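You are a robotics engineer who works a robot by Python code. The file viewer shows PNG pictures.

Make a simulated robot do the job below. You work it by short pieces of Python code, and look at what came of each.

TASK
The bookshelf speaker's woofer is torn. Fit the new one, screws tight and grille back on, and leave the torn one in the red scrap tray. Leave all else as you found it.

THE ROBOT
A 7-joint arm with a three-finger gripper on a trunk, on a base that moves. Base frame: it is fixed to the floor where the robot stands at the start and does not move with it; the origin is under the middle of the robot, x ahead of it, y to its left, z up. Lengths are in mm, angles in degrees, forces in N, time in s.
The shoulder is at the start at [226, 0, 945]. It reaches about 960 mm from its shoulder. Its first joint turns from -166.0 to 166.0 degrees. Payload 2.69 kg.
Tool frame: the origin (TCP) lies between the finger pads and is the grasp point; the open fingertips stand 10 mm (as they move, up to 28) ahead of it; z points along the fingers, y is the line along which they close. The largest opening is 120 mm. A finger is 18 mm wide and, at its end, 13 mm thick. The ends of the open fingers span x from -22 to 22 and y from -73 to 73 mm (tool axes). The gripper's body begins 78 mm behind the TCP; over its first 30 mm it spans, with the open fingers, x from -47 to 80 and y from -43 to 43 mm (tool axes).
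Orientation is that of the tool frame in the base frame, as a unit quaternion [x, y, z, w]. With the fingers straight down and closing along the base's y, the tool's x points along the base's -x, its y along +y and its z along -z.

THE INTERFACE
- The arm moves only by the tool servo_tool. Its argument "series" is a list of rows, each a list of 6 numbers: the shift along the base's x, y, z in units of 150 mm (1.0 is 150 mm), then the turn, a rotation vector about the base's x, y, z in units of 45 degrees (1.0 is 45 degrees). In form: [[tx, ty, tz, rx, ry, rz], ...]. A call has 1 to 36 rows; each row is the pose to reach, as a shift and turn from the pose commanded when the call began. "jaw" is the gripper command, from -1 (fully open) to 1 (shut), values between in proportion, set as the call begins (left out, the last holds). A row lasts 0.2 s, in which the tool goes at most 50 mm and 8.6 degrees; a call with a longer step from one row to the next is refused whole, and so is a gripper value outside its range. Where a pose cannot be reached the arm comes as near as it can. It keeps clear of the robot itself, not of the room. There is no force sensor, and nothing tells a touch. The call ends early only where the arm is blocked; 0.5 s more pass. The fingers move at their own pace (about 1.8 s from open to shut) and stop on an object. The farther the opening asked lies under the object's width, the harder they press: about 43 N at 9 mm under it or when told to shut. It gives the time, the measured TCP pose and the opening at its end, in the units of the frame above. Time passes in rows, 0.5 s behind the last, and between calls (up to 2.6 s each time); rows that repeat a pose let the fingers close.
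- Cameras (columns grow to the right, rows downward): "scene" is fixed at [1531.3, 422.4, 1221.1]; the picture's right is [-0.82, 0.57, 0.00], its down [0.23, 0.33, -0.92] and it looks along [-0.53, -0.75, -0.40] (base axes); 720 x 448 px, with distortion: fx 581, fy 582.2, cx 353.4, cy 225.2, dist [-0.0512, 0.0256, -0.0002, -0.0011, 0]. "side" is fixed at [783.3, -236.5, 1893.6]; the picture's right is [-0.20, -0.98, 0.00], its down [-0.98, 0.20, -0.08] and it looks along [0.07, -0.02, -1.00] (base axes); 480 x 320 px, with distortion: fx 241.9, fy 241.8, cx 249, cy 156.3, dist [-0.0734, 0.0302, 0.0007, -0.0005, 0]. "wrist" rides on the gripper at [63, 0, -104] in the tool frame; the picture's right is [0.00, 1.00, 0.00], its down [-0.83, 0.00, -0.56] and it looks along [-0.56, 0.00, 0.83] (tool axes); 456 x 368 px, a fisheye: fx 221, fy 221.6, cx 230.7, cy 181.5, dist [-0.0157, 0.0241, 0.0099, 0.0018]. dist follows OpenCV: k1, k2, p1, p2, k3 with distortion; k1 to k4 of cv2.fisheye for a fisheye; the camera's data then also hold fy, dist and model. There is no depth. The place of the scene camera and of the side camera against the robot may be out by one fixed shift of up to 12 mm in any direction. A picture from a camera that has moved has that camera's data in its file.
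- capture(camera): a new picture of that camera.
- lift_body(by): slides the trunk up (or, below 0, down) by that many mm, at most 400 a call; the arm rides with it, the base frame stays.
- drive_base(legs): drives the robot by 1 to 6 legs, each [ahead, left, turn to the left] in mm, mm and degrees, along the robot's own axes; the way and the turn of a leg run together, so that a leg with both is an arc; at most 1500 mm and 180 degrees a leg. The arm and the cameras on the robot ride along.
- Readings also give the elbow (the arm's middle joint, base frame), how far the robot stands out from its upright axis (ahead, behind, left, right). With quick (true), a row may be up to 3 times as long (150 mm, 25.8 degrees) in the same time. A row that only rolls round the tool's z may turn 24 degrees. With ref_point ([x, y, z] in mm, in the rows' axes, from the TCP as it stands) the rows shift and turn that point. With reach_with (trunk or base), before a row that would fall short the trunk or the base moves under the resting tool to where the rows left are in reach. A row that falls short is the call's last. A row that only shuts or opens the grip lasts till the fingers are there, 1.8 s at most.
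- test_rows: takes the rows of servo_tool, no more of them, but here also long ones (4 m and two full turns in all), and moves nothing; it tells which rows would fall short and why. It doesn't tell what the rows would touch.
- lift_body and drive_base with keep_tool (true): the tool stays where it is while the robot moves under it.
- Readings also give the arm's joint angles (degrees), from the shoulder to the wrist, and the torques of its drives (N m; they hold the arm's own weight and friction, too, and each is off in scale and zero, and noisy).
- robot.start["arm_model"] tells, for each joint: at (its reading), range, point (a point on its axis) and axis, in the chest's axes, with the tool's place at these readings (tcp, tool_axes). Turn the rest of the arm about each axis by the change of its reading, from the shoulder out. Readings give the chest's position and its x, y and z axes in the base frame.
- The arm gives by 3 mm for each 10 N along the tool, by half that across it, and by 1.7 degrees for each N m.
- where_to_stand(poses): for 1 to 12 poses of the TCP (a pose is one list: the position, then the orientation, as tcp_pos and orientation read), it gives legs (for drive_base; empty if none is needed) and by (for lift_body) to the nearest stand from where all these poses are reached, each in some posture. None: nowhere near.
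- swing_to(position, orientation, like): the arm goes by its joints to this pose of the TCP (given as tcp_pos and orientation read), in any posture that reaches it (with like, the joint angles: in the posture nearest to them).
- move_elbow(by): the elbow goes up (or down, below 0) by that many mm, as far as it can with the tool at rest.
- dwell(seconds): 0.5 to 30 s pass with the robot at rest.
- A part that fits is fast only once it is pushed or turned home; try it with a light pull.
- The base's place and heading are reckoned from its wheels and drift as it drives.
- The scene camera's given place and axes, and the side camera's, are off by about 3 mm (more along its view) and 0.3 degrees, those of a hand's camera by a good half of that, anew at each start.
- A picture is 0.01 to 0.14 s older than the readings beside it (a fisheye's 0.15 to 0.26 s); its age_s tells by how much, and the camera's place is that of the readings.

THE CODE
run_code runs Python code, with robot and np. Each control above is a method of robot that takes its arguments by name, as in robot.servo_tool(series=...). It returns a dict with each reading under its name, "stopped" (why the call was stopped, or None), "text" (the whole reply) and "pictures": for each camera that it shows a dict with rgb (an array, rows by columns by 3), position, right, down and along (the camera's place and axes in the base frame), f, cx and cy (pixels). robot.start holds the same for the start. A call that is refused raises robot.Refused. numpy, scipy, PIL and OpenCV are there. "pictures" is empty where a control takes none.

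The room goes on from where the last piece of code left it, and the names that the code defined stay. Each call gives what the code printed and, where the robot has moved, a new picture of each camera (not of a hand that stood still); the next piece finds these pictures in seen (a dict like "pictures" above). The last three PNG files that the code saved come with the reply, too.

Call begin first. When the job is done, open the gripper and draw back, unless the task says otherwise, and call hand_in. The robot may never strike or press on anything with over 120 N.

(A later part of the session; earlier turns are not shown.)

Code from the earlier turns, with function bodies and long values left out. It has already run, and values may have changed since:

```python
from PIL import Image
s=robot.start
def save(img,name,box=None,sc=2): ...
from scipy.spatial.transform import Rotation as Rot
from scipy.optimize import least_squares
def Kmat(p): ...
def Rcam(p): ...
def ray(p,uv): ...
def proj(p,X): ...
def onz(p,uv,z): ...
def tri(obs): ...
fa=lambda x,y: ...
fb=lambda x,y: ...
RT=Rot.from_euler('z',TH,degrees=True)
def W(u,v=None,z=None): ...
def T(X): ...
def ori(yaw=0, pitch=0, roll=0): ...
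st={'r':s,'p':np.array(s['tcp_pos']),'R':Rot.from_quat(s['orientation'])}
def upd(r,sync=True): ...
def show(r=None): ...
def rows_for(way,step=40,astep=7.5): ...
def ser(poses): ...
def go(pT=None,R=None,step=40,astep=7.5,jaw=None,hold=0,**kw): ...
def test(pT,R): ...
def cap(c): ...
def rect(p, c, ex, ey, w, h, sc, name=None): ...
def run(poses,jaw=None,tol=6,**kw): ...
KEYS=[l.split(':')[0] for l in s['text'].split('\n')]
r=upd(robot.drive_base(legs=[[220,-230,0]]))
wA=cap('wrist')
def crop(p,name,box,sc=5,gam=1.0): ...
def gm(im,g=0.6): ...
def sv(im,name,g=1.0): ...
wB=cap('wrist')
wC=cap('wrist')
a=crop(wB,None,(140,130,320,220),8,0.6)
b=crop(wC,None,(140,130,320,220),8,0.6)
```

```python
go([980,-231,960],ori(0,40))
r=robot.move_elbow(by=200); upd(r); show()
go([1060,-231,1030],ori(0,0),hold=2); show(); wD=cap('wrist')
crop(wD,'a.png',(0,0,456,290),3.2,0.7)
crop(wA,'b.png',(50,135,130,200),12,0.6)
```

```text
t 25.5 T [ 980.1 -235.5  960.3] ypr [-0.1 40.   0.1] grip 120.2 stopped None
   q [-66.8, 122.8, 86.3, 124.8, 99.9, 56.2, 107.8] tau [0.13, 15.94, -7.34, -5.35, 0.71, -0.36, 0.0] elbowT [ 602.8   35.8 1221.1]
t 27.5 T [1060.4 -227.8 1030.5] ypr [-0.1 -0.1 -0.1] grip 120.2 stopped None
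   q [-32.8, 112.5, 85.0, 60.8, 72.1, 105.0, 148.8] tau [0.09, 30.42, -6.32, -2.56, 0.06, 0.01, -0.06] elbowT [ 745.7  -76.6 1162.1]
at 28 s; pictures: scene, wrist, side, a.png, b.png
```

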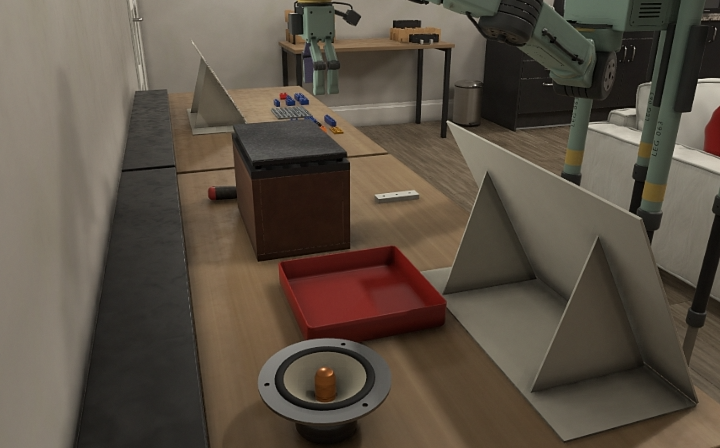

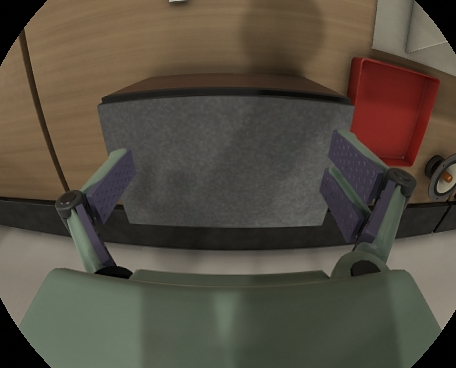

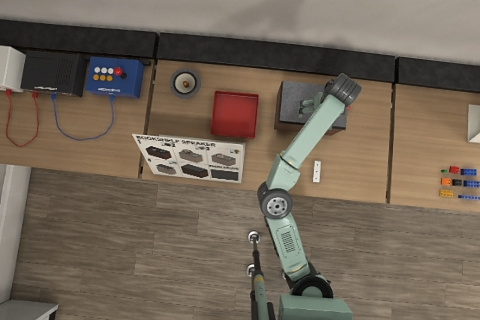

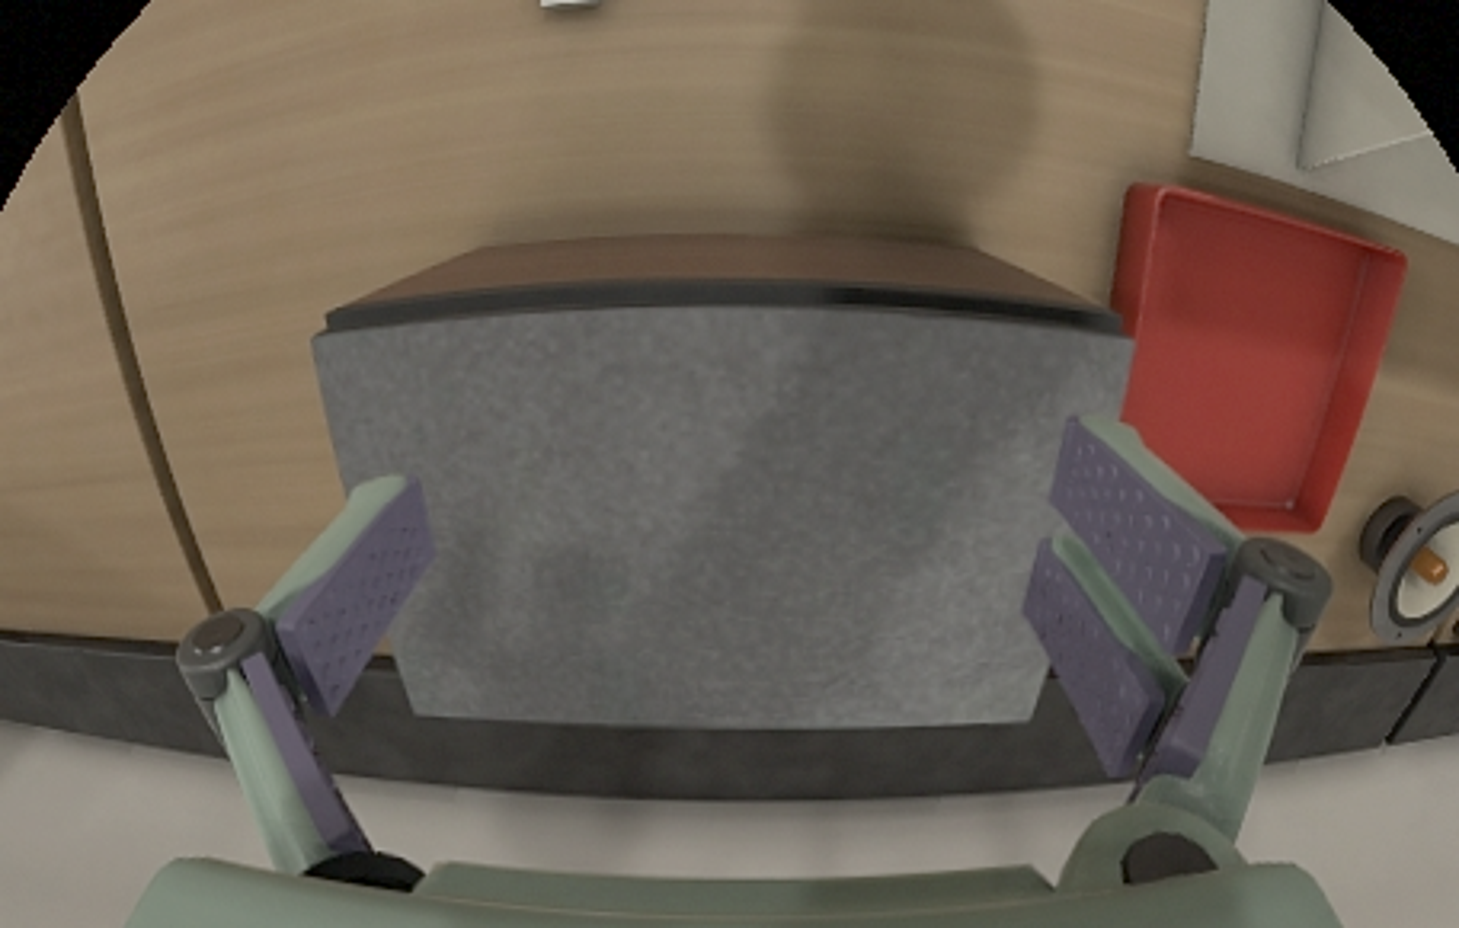

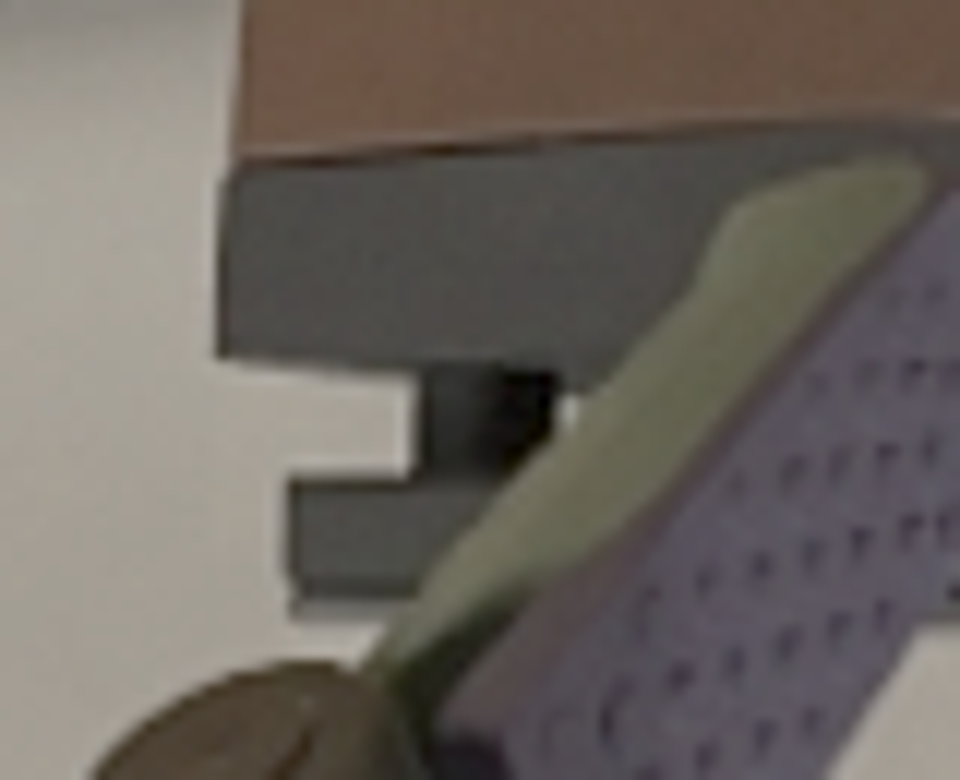

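```python
def px(x,y,box,sc): return (box[0]+(x+.5)/sc-.5, box[1]+(y+.5)/sc-.5)
def triT(obs):
    X,e=tri(obs); return T(X),e
A=lambda x,y:(wA,px(x,y,(50,135),12)); B=lambda x,y:(wB,px(x,y,(140,130),8)); C=lambda x,y:(wC,px(x,y-720,(140,130),8)); D=lambda x,y:(wD,px(x,y,(0,0),3.2))
print('baffle R top',*triT([A(217,358),B(593,305)]))
print('baffle R bot',*triT([A(225,172),B(595,142),D(329,315)]))
print('grille R bot',*triT([A(286,480),B(638,402)]))
print('grille R top',*triT([A(290,617),B(638,522),D(313,340)]))
print('grille L top',*triT([C(850,1250),D(1135,340)]))
print('baffle L bot',*triT([C(903,882),D(1120,315)]))
for xy in [(313,340),(1135,340),(414,715),(1032,719)]: print(T(onz(*D(*xy),924)))
for i in range(3):
    r=robot.dwell(seconds=1); show(r); print(r['chest position'],r['robot x, y, heading'])
print(T(st['p']))
```

```text
baffle R top [1034.8 -373.8  908.7] [array([-0. ,  0.6]), array([ 0. , -0.8])]
baffle R bot [1037.1 -376.7  895.5] [array([-0.5,  1.5]), array([-3.8,  0.9]), array([ 2.9, -0.5])]
grille R bot [1039.1 -370.1  917.1] [array([-0. ,  0.3]), array([ 0. , -0.4])]
grille R top [1039.4 -369.7  927.1] [array([0.2, 0.4]), array([ 0.6, -1. ]), array([-0.6,  0. ])]
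grille L top [1040.2  -99.   926. ] [array([0.4, 0.3]), array([-0.3, -0. ])]
baffle L bot [1037.6  -92.   895.2] [array([4.2, 2.5]), array([-2.8, -0.6])]
[1040.2 -371.   924. ]
[1040.6  -97.3  924. ]
[1209.4 -374.1  924. ]
[1209.2  -97.   924. ]
t 28.5 T [1060.5 -227.7 1030.5] ypr [-0. -0.  0.] grip 120.2 stopped None
   q [-32.8, 112.5, 85.0, 60.9, 72.2, 104.9, 148.7] tau [0.44, 29.78, -6.59, -3.09, -0.03, 0.15, -0.06] elbowT [ 745.7  -76.6 1162.1]
[268.1, -321.2, 1022.4] [148.3, -285.3, -17.2]
t 29.5 T [1060.5 -227.7 1030.4] ypr [-0. -0.  0.] grip 120.2 stopped None
   q [-32.8, 112.5, 85.0, 60.9, 72.2, 104.9, 148.7] tau [0.5, 29.86, -6.65, -3.1, 0.01, 0.14, -0.06] elbowT [ 745.7  -76.6 1162.1]
[268.1, -321.2, 1022.4] [148.3, -285.3, -17.2]
t 30.5 T [1060.5 -227.7 1030.4] ypr [-0. -0.  0.] grip 120.2 stopped None
   q [-32.8, 112.5, 85.0, 60.9, 72.2, 104.9, 148.7] tau [0.42, 29.8, -6.68, -2.89, 0.02, 0.15, -0.05] elbowT [ 745.7  -76.6 1162.1]
[268.1, -321.2, 1022.4] [148.3, -285.3, -17.2]
[1060. -231. 1030.]
at 31 s; pictures: scene, wrist, side
```

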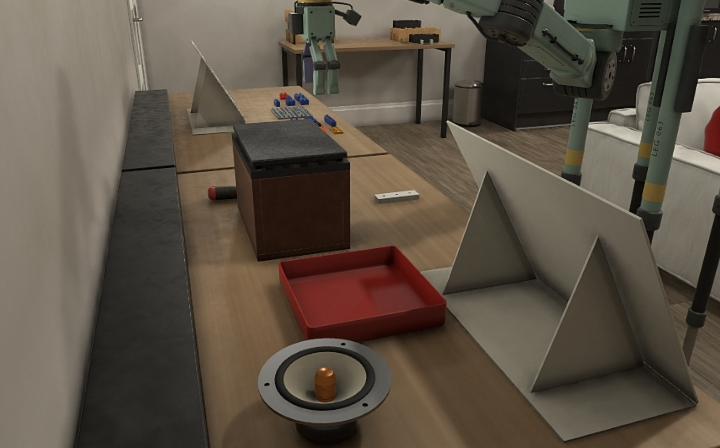

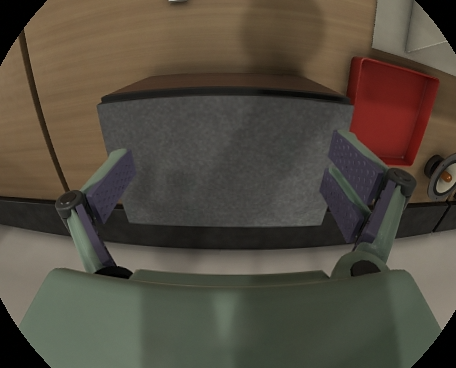

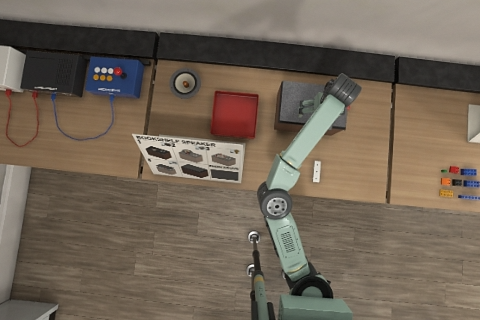

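```python
def fine(pT=None,R=None,n=3,tol=0.35,atol=0.15,**kw):
    # go, then trim the aim until the reading matches
    tgt=np.array(st['r']['tcp_pos']) if pT is None else W(pT); R=st['R'] if R is None else R
    r=run(rows_for([(tgt,R)],kw.pop('step',40),kw.pop('astep',7.5))+[(tgt,R)],**kw)
    for i in range(n):
        e=tgt-np.array(r['tcp_pos']); dR=R*Rot.from_quat(r['orientation']).inv()
        if np.linalg.norm(e)<tol and np.degrees(dR.magnitude())<atol: break
        r=run([(st['p']+e,dR*st['R'])]*2,**kw)
    st['p']=np.array(r['tcp_pos'],float); st['R']=Rot.from_quat(r['orientation'])
    return r
go([1000,-480,1030],ori(0,0))
r=upd(robot.drive_base(legs=[[130,0,0]])); show(); print(r['text'])
fine([1150,-490,900],ori(0,0)); show(); wE=cap('wrist')
rect(wE,[1170,-450,760],[0,-1,0],[-1,0,0],160,280,4,'a.png')
```

```text
t 34.2 T [1130.3 -476.6 1028.2] ypr [-0. -0.  0.] grip 120.2 stopped None
   q [-9.7, 113.6, 86.3, 62.9, 70.2, 103.6, 123.7] tau [0.37, 29.46, -6.47, -3.09, -0.01, 0.11, -0.07] elbowT [ 912.4 -205.9 1167.8]
time_s: 34.2
tcp_pos: [940.2, -787.9, 1028.2]
orientation: [0.149, 0.989, 0.0, 0.0]
grip_width: 120.2
joint angles: [-9.7, 113.6, 86.3, 62.9, 70.2, 103.6, 123.7]
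joint torques: [0.37, 29.46, -6.47, -3.09, -0.01, 0.11, -0.07]
elbow: [811.5, -465.1, 1167.8]
trunk travel left (down, up): [-599.0, 15.0]
robot x, y, heading: [268.7, -320.4, -17.0]
stands out: [826.0, 306.0, 306.0, 332.0]
chest position: [392.0, -357.7, 1021.7]
chest axes: [[0.9561, -0.2929, 0.0003], [0.2929, 0.9561, 0.0], [-0.0003, 0.0001, 1.0]]
t 37.0 T [1148.  -490.6  900.1] ypr [-0.1 -0.   0. ] grip 120.2 stopped None
   q [-9.7, 103.7, 92.0, 68.0, 76.5, 93.3, 121.7] tau [0.08, 31.09, -7.8, -2.69, 0.01, 0.07, -0.12] elbowT [ 932.7 -202.5 1105.6]
at 37 s; pictures: scene, wrist, side, a.png
```

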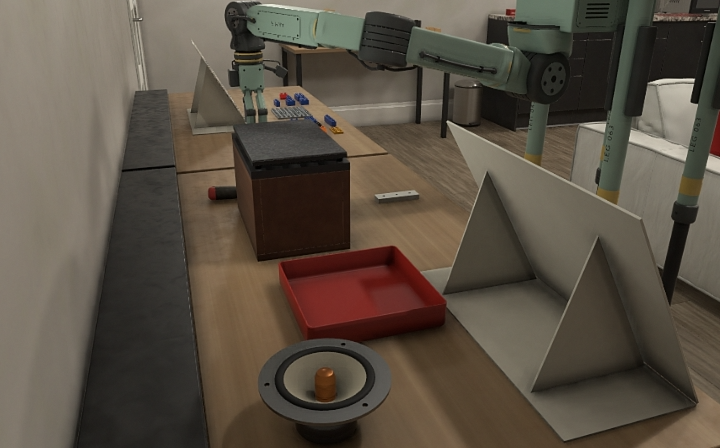

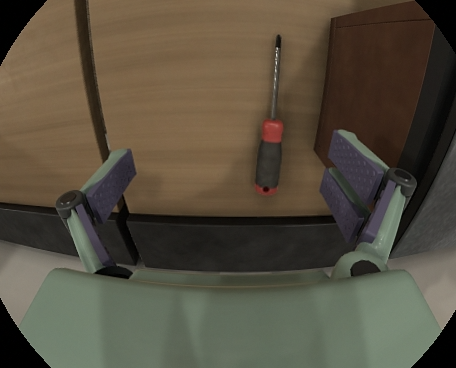

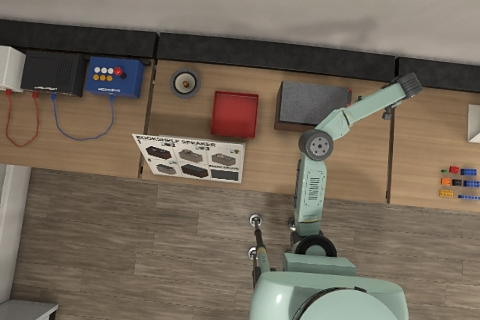

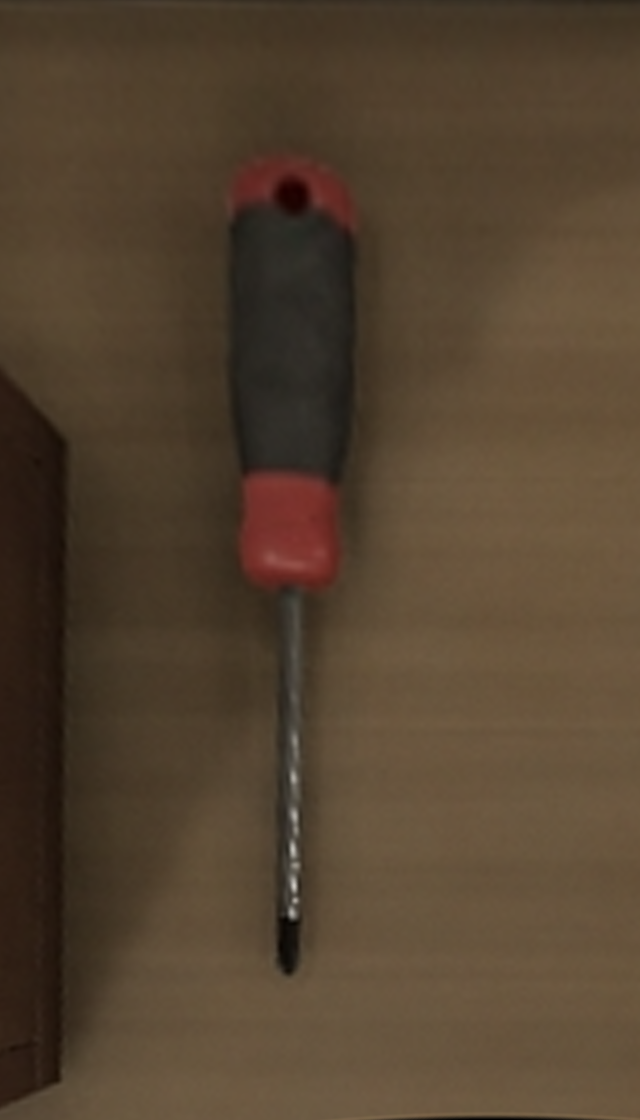

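```python
def rel(dT,n=2):
    d=W(dT); r=robot.servo_tool(series=[[*(d/150),0,0,0]]*n); st['r']=r; st['p']=st['p']+d; return r
p0=T(st['r']['tcp_pos']); c=np.zeros(3)
for d in [(1,0,0),(1,0,0),(1,0,0),(1,0,0),(-1,0,0),(-1,0,0),(-1,0,0),(-1,0,0),(0,-1,0),(0,-1,0),(0,-1,0),(0,-1,0),(0,1,0),(0,1,0),(0,1,0),(0,1,0),(0,0,1),(0,0,1),(0,0,-1),(0,0,-1),(0,0,-1)]:
    r=rel(d); c+=d; print(r['time_s'],c,T(r['tcp_pos'])-p0,r['chest position'],r['joint torques'])
```

```text
37.6 [1. 0. 0.] [ 2.   0.7 -0.5] [392.3, -357.6, 1022.2] [0.83, 30.03, -7.51, -2.75, -0.01, 0.28, -0.03]
38.2 [2. 0. 0.] [2.9 0.4 0.4] [392.3, -357.6, 1022.2] [0.94, 30.33, -7.31, -2.73, -0.01, 0.23, -0.04]
38.7 [3. 0. 0.] [ 4.6  1.6 -0.6] [392.3, -357.6, 1022.2] [1.08, 30.09, -7.31, -2.7, -0.03, 0.23, -0.05]
39.2 [4. 0. 0.] [ 6.6 -0.3 -1. ] [392.3, -357.6, 1022.2] [0.57, 30.53, -7.16, -2.79, 0.01, 0.3, -0.02]
39.7 [3. 0. 0.] [ 4.8 -0.4 -0.7] [392.3, -357.6, 1022.2] [0.55, 31.4, -7.5, -2.67, -0.07, 0.2, -0.03]
40.3 [2. 0. 0.] [ 4.7 -0.  -1.3] [392.3, -357.6, 1022.2] [0.9, 31.13, -7.62, -2.88, -0.02, 0.19, -0.05]
40.8 [1. 0. 0.] [2.1 1.1 1.1] [392.2, -357.5, 1022.3] [0.68, 30.62, -7.6, -2.86, -0.09, 0.3, 0.0]
41.2 [0. 0. 0.] [1.  0.5 0.5] [392.3, -357.6, 1022.2] [-0.05, 31.32, -8.03, -2.41, -0.09, 0.03, -0.07]
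41.7 [ 0. -1.  0.] [ 0.1  0.8 -0.6] [392.3, -357.6, 1022.2] [0.76, 30.76, -7.66, -2.78, -0.05, 0.18, -0.09]
42.2 [ 0. -2.  0.] [ 1.  -2.8  0.2] [392.3, -357.7, 1022.2] [0.43, 30.41, -7.26, -2.64, 0.02, 0.19, -0.08]
42.7 [ 0. -3.  0.] [ 0.9 -1.8 -0.3] [392.3, -357.6, 1022.2] [0.78, 30.51, -7.74, -2.18, -0.05, 0.14, -0.11]
43.3 [ 0. -4.  0.] [ 0.3 -3.5 -0.9] [392.3, -357.6, 1022.2] [0.71, 30.91, -7.79, -2.81, -0.01, 0.18, -0.1]
43.7 [ 0. -3.  0.] [-0.3 -2.  -1.2] [392.3, -357.6, 1022.2] [-0.25, 30.54, -7.74, -2.38, -0.03, 0.13, -0.02]
44.3 [ 0. -2.  0.] [-0.4 -0.8 -0.4] [392.3, -357.5, 1022.2] [0.96, 31.11, -7.93, -2.56, -0.11, 0.14, -0.07]
44.7 [ 0. -1.  0.] [ 2.2  0.2 -0.5] [392.3, -357.6, 1022.2] [0.94, 30.08, -7.59, -2.87, -0.03, 0.24, -0.06]
45.2 [0. 0. 0.] [ 0.4 -0.1  0. ] [392.3, -357.6, 1022.2] [0.5, 31.29, -7.66, -2.7, -0.08, 0.18, -0.05]
45.7 [0. 0. 1.] [ 1.5  0.5 -0.2] [392.3, -357.6, 1022.2] [0.06, 30.91, -7.77, -2.92, -0.13, 0.23, -0.02]
46.2 [0. 0. 2.] [ 0.3 -0.3  1.9] [392.3, -357.6, 1022.2] [0.89, 31.2, -7.74, -3.04, -0.11, 0.29, -0.09]
46.7 [0. 0. 1.] [1.  0.4 1.5] [392.3, -357.6, 1022.2] [0.27, 29.97, -7.53, -2.65, 0.01, 0.03, -0.09]
47.2 [0. 0. 0.] [-0.   0.7 -0.6] [392.3, -357.6, 1022.2] [0.06, 30.18, -7.46, -2.44, 0.03, 0.06, -0.09]
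47.7 [ 0.  0. -1.] [-0.7  0.2 -1.2] [392.3, -357.6, 1022.2] [0.18, 30.32, -7.41, -2.32, 0.05, 0.06, -0.07]
at 48 s; pictures: scene, wrist, side
```

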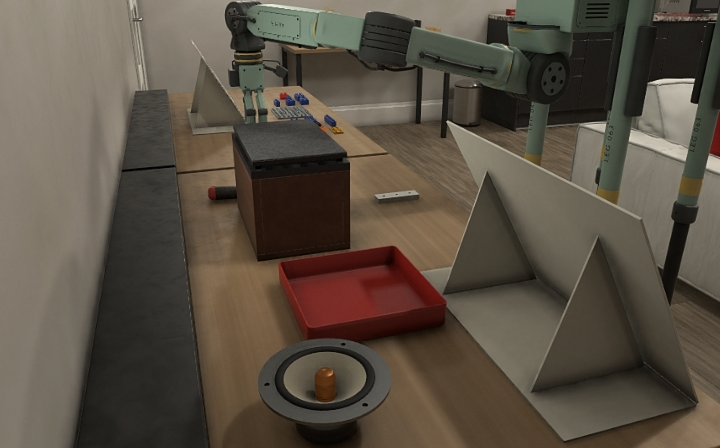

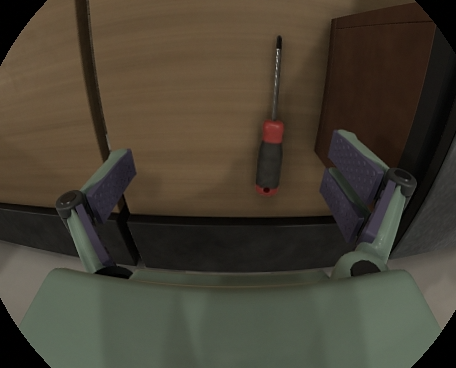

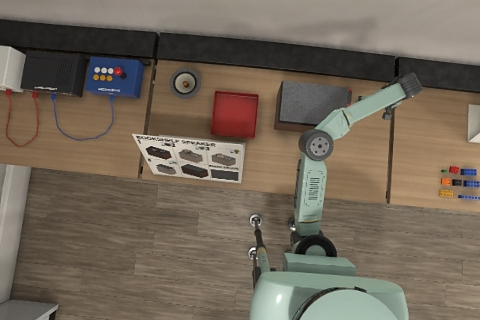

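```python
LOG=[]
def run(poses,jaw=None,tol=6,**kw):
    while poses:
        k=0
        while k<min(36,len(poses)) and (poses[k][1]*st['R'].inv()).magnitude()<np.radians(170): k+=1
        ch,poses=poses[:k],poses[k:]
        a=dict(series=ser(ch),**kw)
        if jaw is not None: a['jaw']=jaw
        r=robot.servo_tool(**a); st['r']=r
        if r['stopped']:
            upd(r); LOG.clear(); show(r); raise RuntimeError('STOPPED '+r['text'])
        st['p'],st['R']=ch[-1]
        ev=np.array(r['tcp_pos'])-st['p']; er=np.degrees((Rot.from_quat(r['orientation'])*st['R'].inv()).as_rotvec())
        LOG.append((ev,er))
        extra=[l for l in r['text'].split('\n') if l.split(':')[0] not in KEYS]
        if extra: print('NOTE',extra)
        if np.linalg.norm(ev)>tol or np.linalg.norm(er)>4:
            show(r); raise RuntimeError('OFF by %s mm %s deg'%(T(ev),T(er)))
    return r
def err(): return np.round(T(LOG[-1][0]),1),np.round(T(LOG[-1][1]),2)
def resync(n=8):
    e=np.mean([l[0] for l in LOG[-n:]],0); a=np.mean([l[1] for l in LOG[-n:]],0)
    st['p']=st['p']+e; st['R']=Rot.from_rotvec(np.radians(a))*st['R']; LOG.clear(); print('resync',T(e),np.round(T(a),2))
def jig(n=8,a=0.6):
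    p=st['p'].copy()
    for i in range(n):
        run([(p+[0,0,a*(1-i%2)],st['R'])]*2)
    resync(n)
def jw(w): return float(np.clip(1-w/60.,-1,1))
def grip(w,n=2): 
    return run([(st['p'],st['R'])]*n,jaw=jw(w),tol=15)
MOUNT=[]
def mount(p,r):
    R=Rot.from_quat(r['orientation']); return R.inv().apply(p['position']-np.array(r['tcp_pos'])),R.inv()*Rot.from_matrix(Rcam(p))
jig()
pics={}
for wd in [30,10,0]:
    r=grip(wd,10); rr=robot.capture(camera='wrist'); pics[wd]=rr['pictures']['wrist']; print(r['grip_width'],mount(pics[wd],st['r'])[0],mount(pics[wd],st['r'])[1].as_matrix().round(4).tolist())
sv(np.hstack([crop(pics[k],None,(170,90,290,280),4.5,0.7) for k in pics]),'a.png')
print(rr.keys())
```

```text
resync [-0.   0.4 -0.4] [0.  0.  0.1]
30.1 [  62.7   -0.  -104.4] [[0.004, -0.8314, -0.5557], [1.0, 0.004, 0.0012], [0.0013, -0.5557, 0.8314]]
10.2 [  62.7   -0.  -104.3] [[0.004, -0.8314, -0.5557], [1.0, 0.004, 0.0012], [0.0013, -0.5557, 0.8314]]
0.0 [  62.7   -0.  -104.4] [[0.004, -0.8314, -0.5557], [1.0, 0.004, 0.0012], [0.0013, -0.5557, 0.8314]]
dict_keys(['stopped', 'text', 'taken', 'pictures'])
at 60 s; pictures: scene, wrist, side, a.png
```

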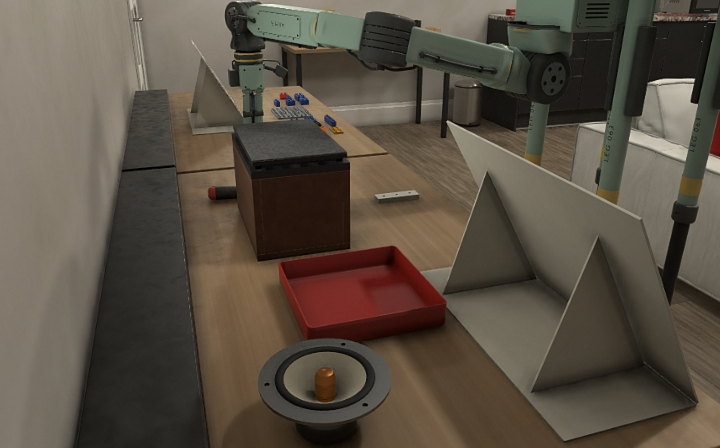

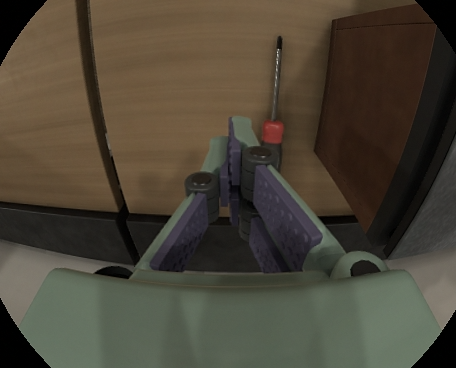

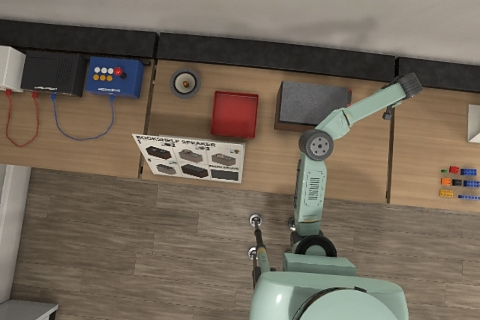

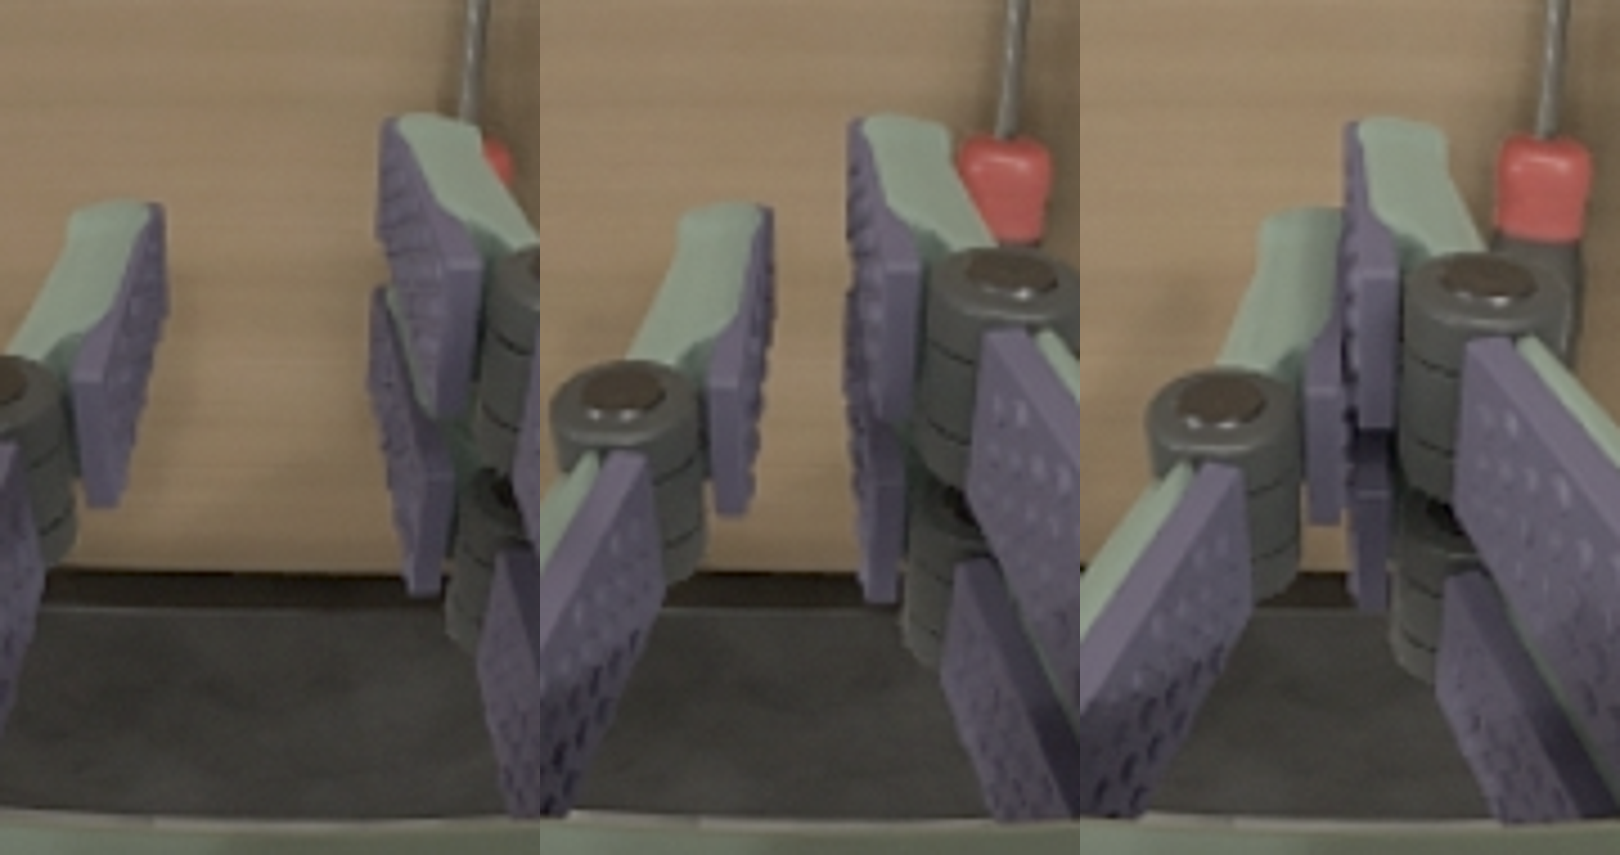

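```python
MP,MR=mount(pics[0],st['r'])
def camat(p,pos,R):
    q=dict(p); q['position']=np.array(pos)+R.apply(MP); M=(R*MR).as_matrix(); q['right'],q['down'],q['along']=M[:,0],M[:,1],M[:,2]; return q
def toolcam(p):  # camera in a frame whose 'table frame' equals the tool frame
    return camat(p,[0,0,0],RT)
def grid(im,sc,step=10):
    im=im.copy(); h,w=im.shape[:2]
    for k in range(-40,41):
        x=int(round(w/2+k*step*sc)); y=int(round(h/2+k*step*sc)); col=(255,255,0) if k==0 else (0,255,255)
        if 0<=x<w: im[::4,x]=col
        if 0<=y<h: im[y,::4]=col
    return im
a=grid(gm(rect(toolcam(pics[30]),[22,20,10],[0,1,0],[0,0,-1],50,70,10),0.7),10)
b=grid(gm(rect(toolcam(pics[30]),[9,-20,10],[0,1,0],[0,0,-1],50,70,10),0.7),10)
c=grid(gm(rect(toolcam(wE),[9,-65,10],[0,1,0],[0,0,-1],50,70,10),0.7),10)
sv(np.hstack([c,b,a]),'a.png')
```

```text
at 60 s; pictures: a.png
```

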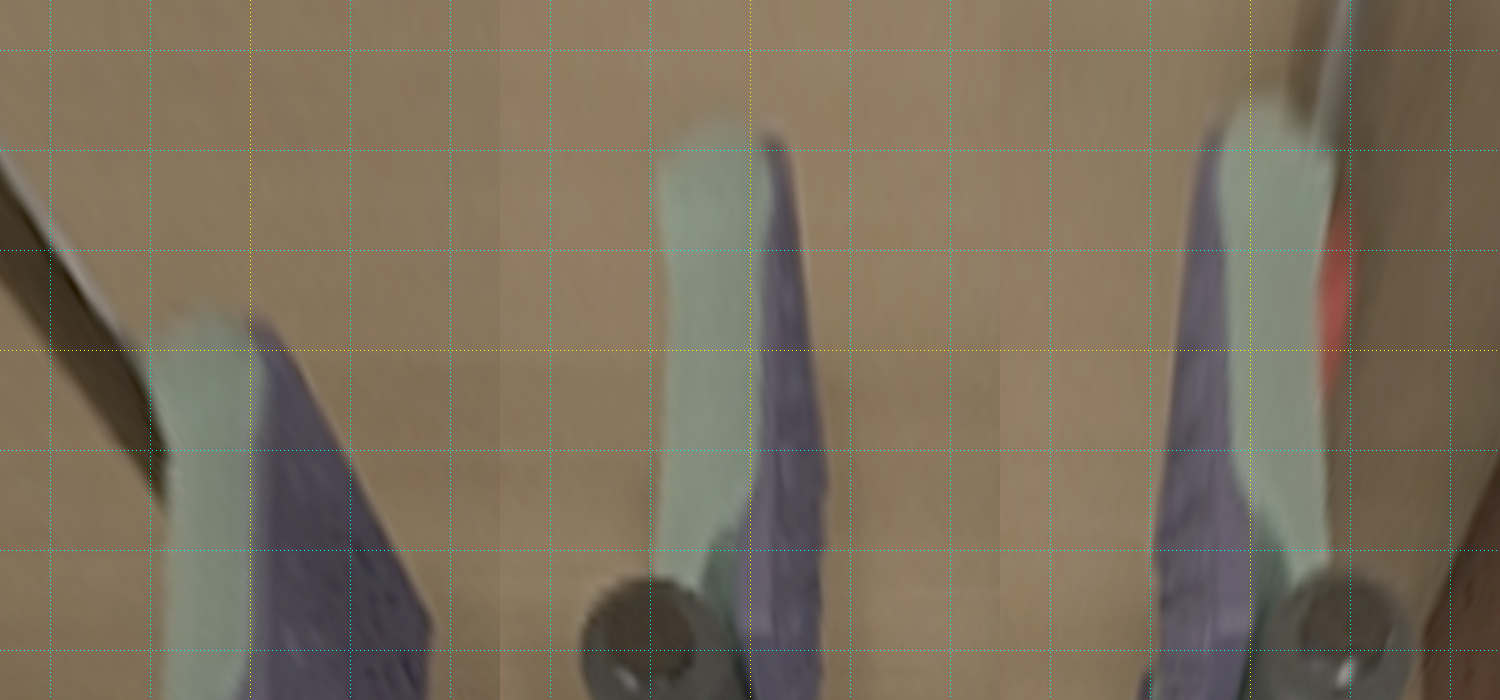

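```python
def snap():
    p=cap('wrist'); p['cmd']=(st['p'].copy(),st['R']); p['meas']=(np.array(st['r']['tcp_pos']),Rot.from_quat(st['r']['orientation'])); p['q']=st['r']['joint angles']; return p
go([1100,-490,960],ori(0,0),jaw=-1)
go([900,-400,960],ori(0,0))
CAL=[]
for (u,v,z,yaw,pit) in [(860,-312,800,0,0),(860,-312,870,0,0),(860,-312,800,-60,0),(860,-312,800,-120,0),(860,-312,870,-120,0),(860,-312,800,-180,0)]:
    R=ori(yaw,pit)
    if yaw==-180: R=ori(-179,pit)
    go([u,v,z],R,hold=3); CAL.append(snap()); print(err(),st['r']['joint angles'])
sv(np.vstack([np.hstack([p['rgb'] for p in CAL[:3]]),np.hstack([p['rgb'] for p in CAL[3:]])]),'a.png')
```

```text
(array([ 1.7, -1.9,  2.1]), array([-0.1,  0.1,  0.3])) [-54.6, 97.1, 89.3, 143.3, 85.3, 84.7, 91.2]
(array([ 1. , -0. , -1.2]), array([0. , 0. , 0.3])) [-55.9, 101.0, 77.0, 141.6, 73.1, 89.2, 92.9]
(array([ 1.1, -2. , -1. ]), array([-0.2,  0.1,  0.3])) [-54.9, 92.2, 88.2, 143.2, 87.1, 89.1, 151.5]
NOTE ['out of reach, approached as far as the arm can: row 4 (row 4: joint 7 at its end (1 is at the shoulder); short by 1.0 mm and 9.0 degrees)']
t 69.1 T [ 860.5 -312.4  800.2] ypr [-81.3  -0.    0. ] grip 120.1 stopped None
   q [-53.8, 80.4, 83.3, 143.4, 90.4, 101.7, 172.4] tau [1.12, 17.01, -5.92, -0.33, 0.06, 0.19, -0.1] elbowT [816.8  43.1 962.6]
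Traceback (most recent call last):
  File "code15", line 10, in <module>
    go([u,v,z],R,hold=3); CAL.append(snap()); print(err(),st['r']['joint angles'])
    ~~^^^^^^^^^^^^^^^^^^
  File "code3", line 49, in go
    return run(poses,jaw,**kw)
  File "code13", line 19, in run
    show(r); raise RuntimeError('OFF by %s mm %s deg'%(T(ev),T(er)))
             ^^^^^^^^^^^^^^^^^^^^^^^^^^^^^^^^^^^^^^^^^^^^^^^^^^^^^^^
RuntimeError: OFF by [ 0.5 -0.4  0.2] mm [ 0.   0.  38.7] deg
at 69 s; pictures: scene, wrist, side
```

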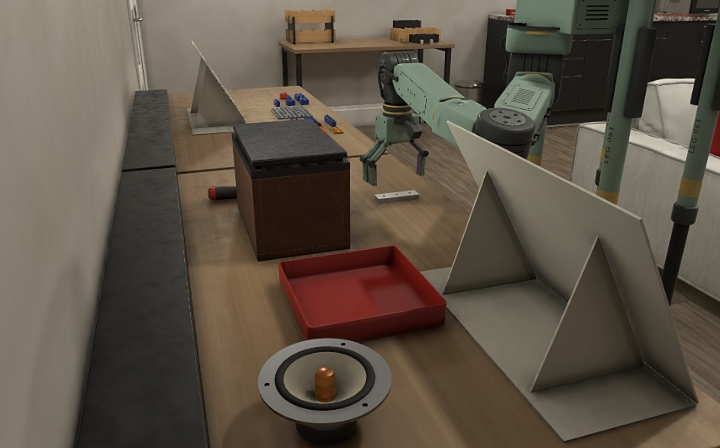

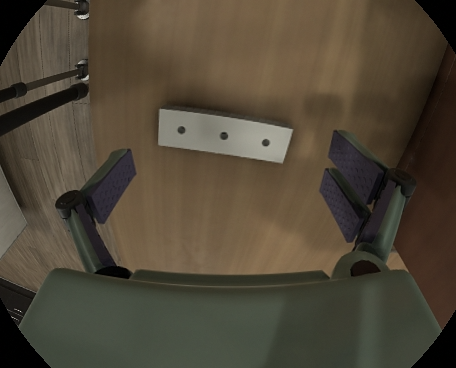

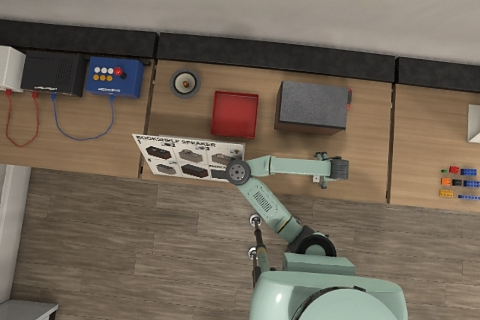

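```python
upd(st['r']); LOG.clear()
r=upd(robot.drive_base(legs=[[-200,0,0]])); show()
go([800,-312,950],ori(0,0)); show()
AM=s['arm_model']; Q0=np.array(AM['at']); AX=np.array(AM['axis']); AX/=np.linalg.norm(AX,axis=1)[:,None]; PT=np.array(AM['point']); RNG=np.array(AM['range'])
RT0=Rot.from_matrix(np.array(AM['tool_axes']).T)
def fk(q,r=None,chest=None):
    r=r or st['r']; C=Rot.from_matrix(np.array(r['chest axes']).T); c=np.array(r['chest position']) if chest is None else chest
    R=Rot.identity(); t=np.zeros(3); pts=[]
    for i in range(7):
        pts.append(R.apply(PT[i])+t)
        Ri=Rot.from_rotvec(AX[i]*np.radians(q[i]-Q0[i])); t=R.apply(PT[i]-Ri.apply(PT[i]))+t; R=R*Ri
    return C.apply(R.apply(AM['tcp'])+t)+c, C*R*RT0, C.apply(np.array(pts))+c
p,R,pts=fk(st['r']['joint angles']); print(p-st['r']['tcp_pos'],T(pts))
def ik(pT,R,q0,chest=None,w=0.002):
    def f(q):
        p,Rq,_=fk(q,chest=chest); return np.r_[p-W(pT),np.degrees((Rq*R.inv()).as_rotvec())*5,w*(q-q0)*10]
    o=least_squares(f,np.clip(q0,RNG[:,0]+.1,RNG[:,1]-.1),bounds=(RNG[:,0],RNG[:,1])); return o.x,np.linalg.norm(o.fun[:6]),T(fk(o.x,chest=chest)[2][3])
q=np.array(st['r']['joint angles'])
qm=q*[-1,1,-1,1,-1,1,-1]
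print(ik([800,-312,950],ori(0,0),qm))
for a in np.linspace(0,1,5): 
    p,R,pts=fk(q+(qm-q)*a); print(T(p),T(pts[3]))
```

```text
t 70.9 T [ 663.5 -313.2  799.8] ypr [-81.2  -0.    0. ] grip 120.1 stopped None
   q [-53.8, 80.4, 83.4, 143.3, 90.4, 101.7, 172.3] tau [0.75, 16.13, -6.22, -0.54, -0.03, 0.13, -0.09] elbowT [622.   37.3 964.2]
t 73.5 T [ 798.9 -312.   950.1] ypr [ 0.1  0.1 -0.3] grip 120.1 stopped None
   q [-47.8, 103.5, 73.5, 113.2, 70.6, 99.1, 111.1] tau [0.49, 20.39, -7.83, -3.03, 0.01, 0.02, -0.08] elbowT [ 641.9    5.  1116.3]
[-1.1  0.2 -1. ] [[ 381.6 -228.7 1121. ]
 [ 381.6 -228.7 1021. ]
 [ 452.  -150.8 1046.2]
 [ 639.7    6.6 1114.8]
 [ 711.2  -85.6 1144.8]
 [ 798.4 -310.9 1184.5]
 [ 798.2 -311.2 1114.5]]
(array([  68.6,   98.8,  -70.5,  112.8,  -73.9,  104.2, -132.2]), np.float64(0.0030571292453417786), array([ 542.1, -545.9, 1087.8]))
[ 797.7 -312.1  949.1] [ 639.7    6.6 1114.8]
[ 542.9 -452.3 1175.4] [ 703.8 -108.3 1132.5]
[ 372.4 -228.9 1280.4] [ 723.4 -228.1 1139.3]
[ 542.    -4.7 1175.4] [ 704.3 -347.9 1132.5]
[ 797.3 -143.8  949.2] [ 640.6 -463.1 1114.8]
at 74 s; pictures: scene, wrist, side
```

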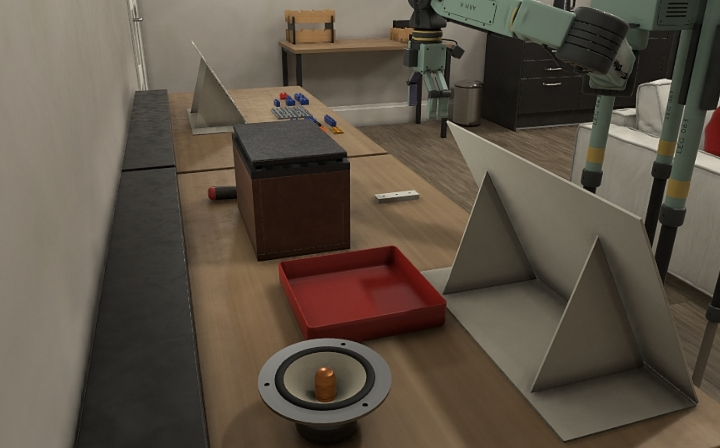

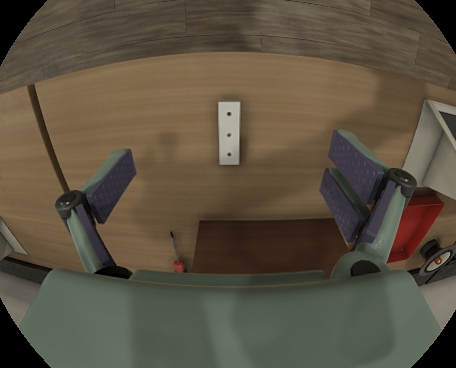

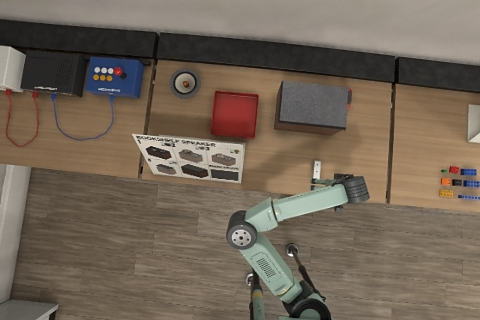

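```python
go([720,-312,1000],ori(0,0)); show()
qq,e,el=ik([720,-312,1000],ori(0,0),[68,115,-80,113,-74,100,-132]); print(qq,e,el)
try:
    r=robot.swing_to(position=[float(x) for x in W(720,-312,1000)],orientation=[float(x) for x in ori(0,0).as_quat()],like=[float(x) for x in qq]); upd(r); show(); print(r['text'])
except robot.Refused as ex: print('refused',ex)
```

```text
t 74.7 T [ 717.6 -310.8 1000.2] ypr [-0.  -0.1 -0.2] grip 120.1 stopped None
   q [-52.7, 107.1, 62.9, 122.7, 60.3, 101.9, 102.8] tau [1.23, 16.77, -6.34, -4.97, -0.16, 0.26, -0.06] elbowT [ 610.9   23.1 1146.3]
[  81.1  108.9  -63.7  122.3  -59.6  100.5 -131.4] 0.0028723740330988566 [ 465.5 -555.1 1152.3]
refused it found no way there; nothing moved
at 75 s; pictures: scene, wrist, side
```

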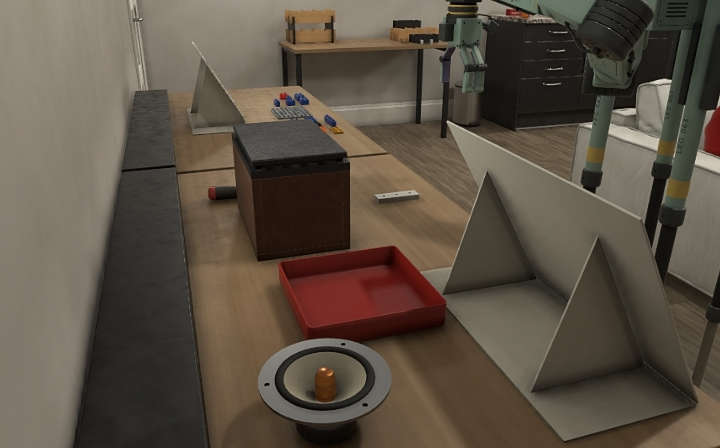

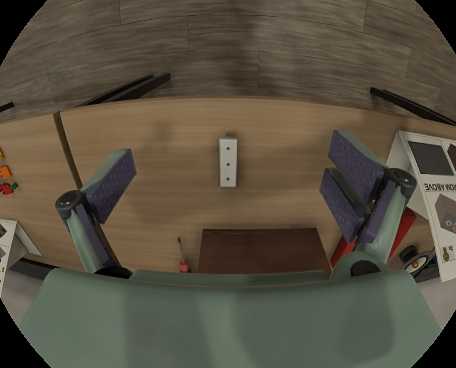

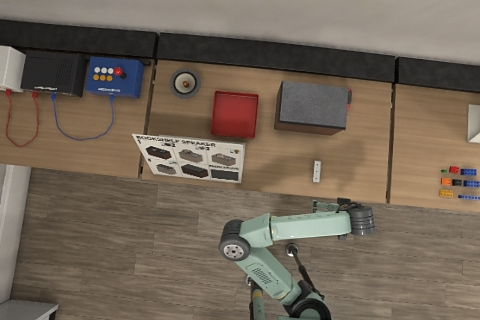

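```python
r=upd(robot.drive_base(legs=[[100,-230,0]])); LOG.clear(); show(); print(T([*r['robot x, y, heading'][:2],0]),r['robot x, y, heading'][2])
go([860,-312,950],ori(0,0)); jig(6)
CAL=[]
for (u,v,z,yaw,pit) in [(860,-312,800,0,0),(860,-312,860,0,0),(860,-312,860,60,0),(860,-312,800,90,0),(860,-312,860,120,0),(860,-312,800,180,0),(860,-312,860,180,0),(860,-312,860,235,0),(860,-312,800,250,0)]:
    go([u,v,z],ori(yaw,pit),hold=3); CAL.append(snap()); print(err(),st['r']['joint angles'],T(st['r']['elbow']))
sv(np.vstack([np.hstack([p['rgb'] for p in CAL[i:i+3]]) for i in (0,3,6)]),'a.png')
```

```text
t 77.3 T [ 820.2 -545.  1001. ] ypr [-0.  -0.1 -0.1] grip 120.1 stopped None
   q [-52.6, 107.1, 62.9, 122.6, 60.3, 101.9, 102.9] tau [0.67, 17.04, -6.7, -4.58, -0.04, 0.07, -0.06] elbowT [ 716.7 -211.3 1140. ]
[ 257.4 -461.8    0. ] -16.9
resync [-1.   1.  -1.3] [-0.1  0.1 -0.3]
(array([ 0.3, -0.4, -0.2]), array([ 0.1, -0.1,  0.3])) [-83.4, 91.8, 89.2, 123.4, 88.3, 89.5, 139.7] [ 558.4 -109.1 1036.3]
(array([ 1.8, -2.3,  1.4]), array([ 0.1, -0.2,  0.3])) [-82.9, 96.0, 81.9, 122.0, 80.8, 93.5, 139.9] [ 563.1 -113.  1069.3]
(array([ 1.4, -0.3,  0. ]), array([0.4, 0. , 0.1])) [-83.2, 100.4, 84.3, 121.6, 78.3, 89.7, 81.1] [ 562.3 -113.  1091.6]
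(array([ 0.6,  0.6, -0.4]), array([0.1, 0.2, 0.3])) [-82.9, 98.2, 92.7, 122.9, 84.5, 83.5, 50.4] [ 560.9 -114.6 1076.5]
(array([ 1.1, -3.1,  1.2]), array([ 0.3,  0.1, -0.1])) [-83.5, 104.3, 86.2, 121.9, 76.0, 85.8, 21.8] [ 560.3 -118.8 1119. ]
(array([ 1.6, -1.9,  0.7]), array([-0.1,  0.1,  0.1])) [-82.1, 105.3, 96.6, 122.7, 80.2, 76.5, -38.5] [ 565.1 -118.6 1114.6]
(array([ 0.9, -1.7,  0.9]), array([-0.1,  0.1, -0. ])) [-83.9, 109.3, 89.2, 121.6, 72.8, 80.9, -36.3] [ 557.9 -130.  1142.9]
(array([ 1.5, -1.9,  1. ]), array([-0.2, -0. ,  0.3])) [-84.0, 108.9, 88.8, 121.5, 72.9, 81.2, -91.6] [ 553.1 -126.3 1140.5]
(array([ 0.9, -1. ,  1.9]), array([-0.2, -0.2,  0.4])) [-82.6, 106.1, 96.5, 123.0, 79.7, 75.7, -108.4] [ 561.  -122.9 1118.3]
at 97 s; pictures: scene, wrist, side, a.png
```

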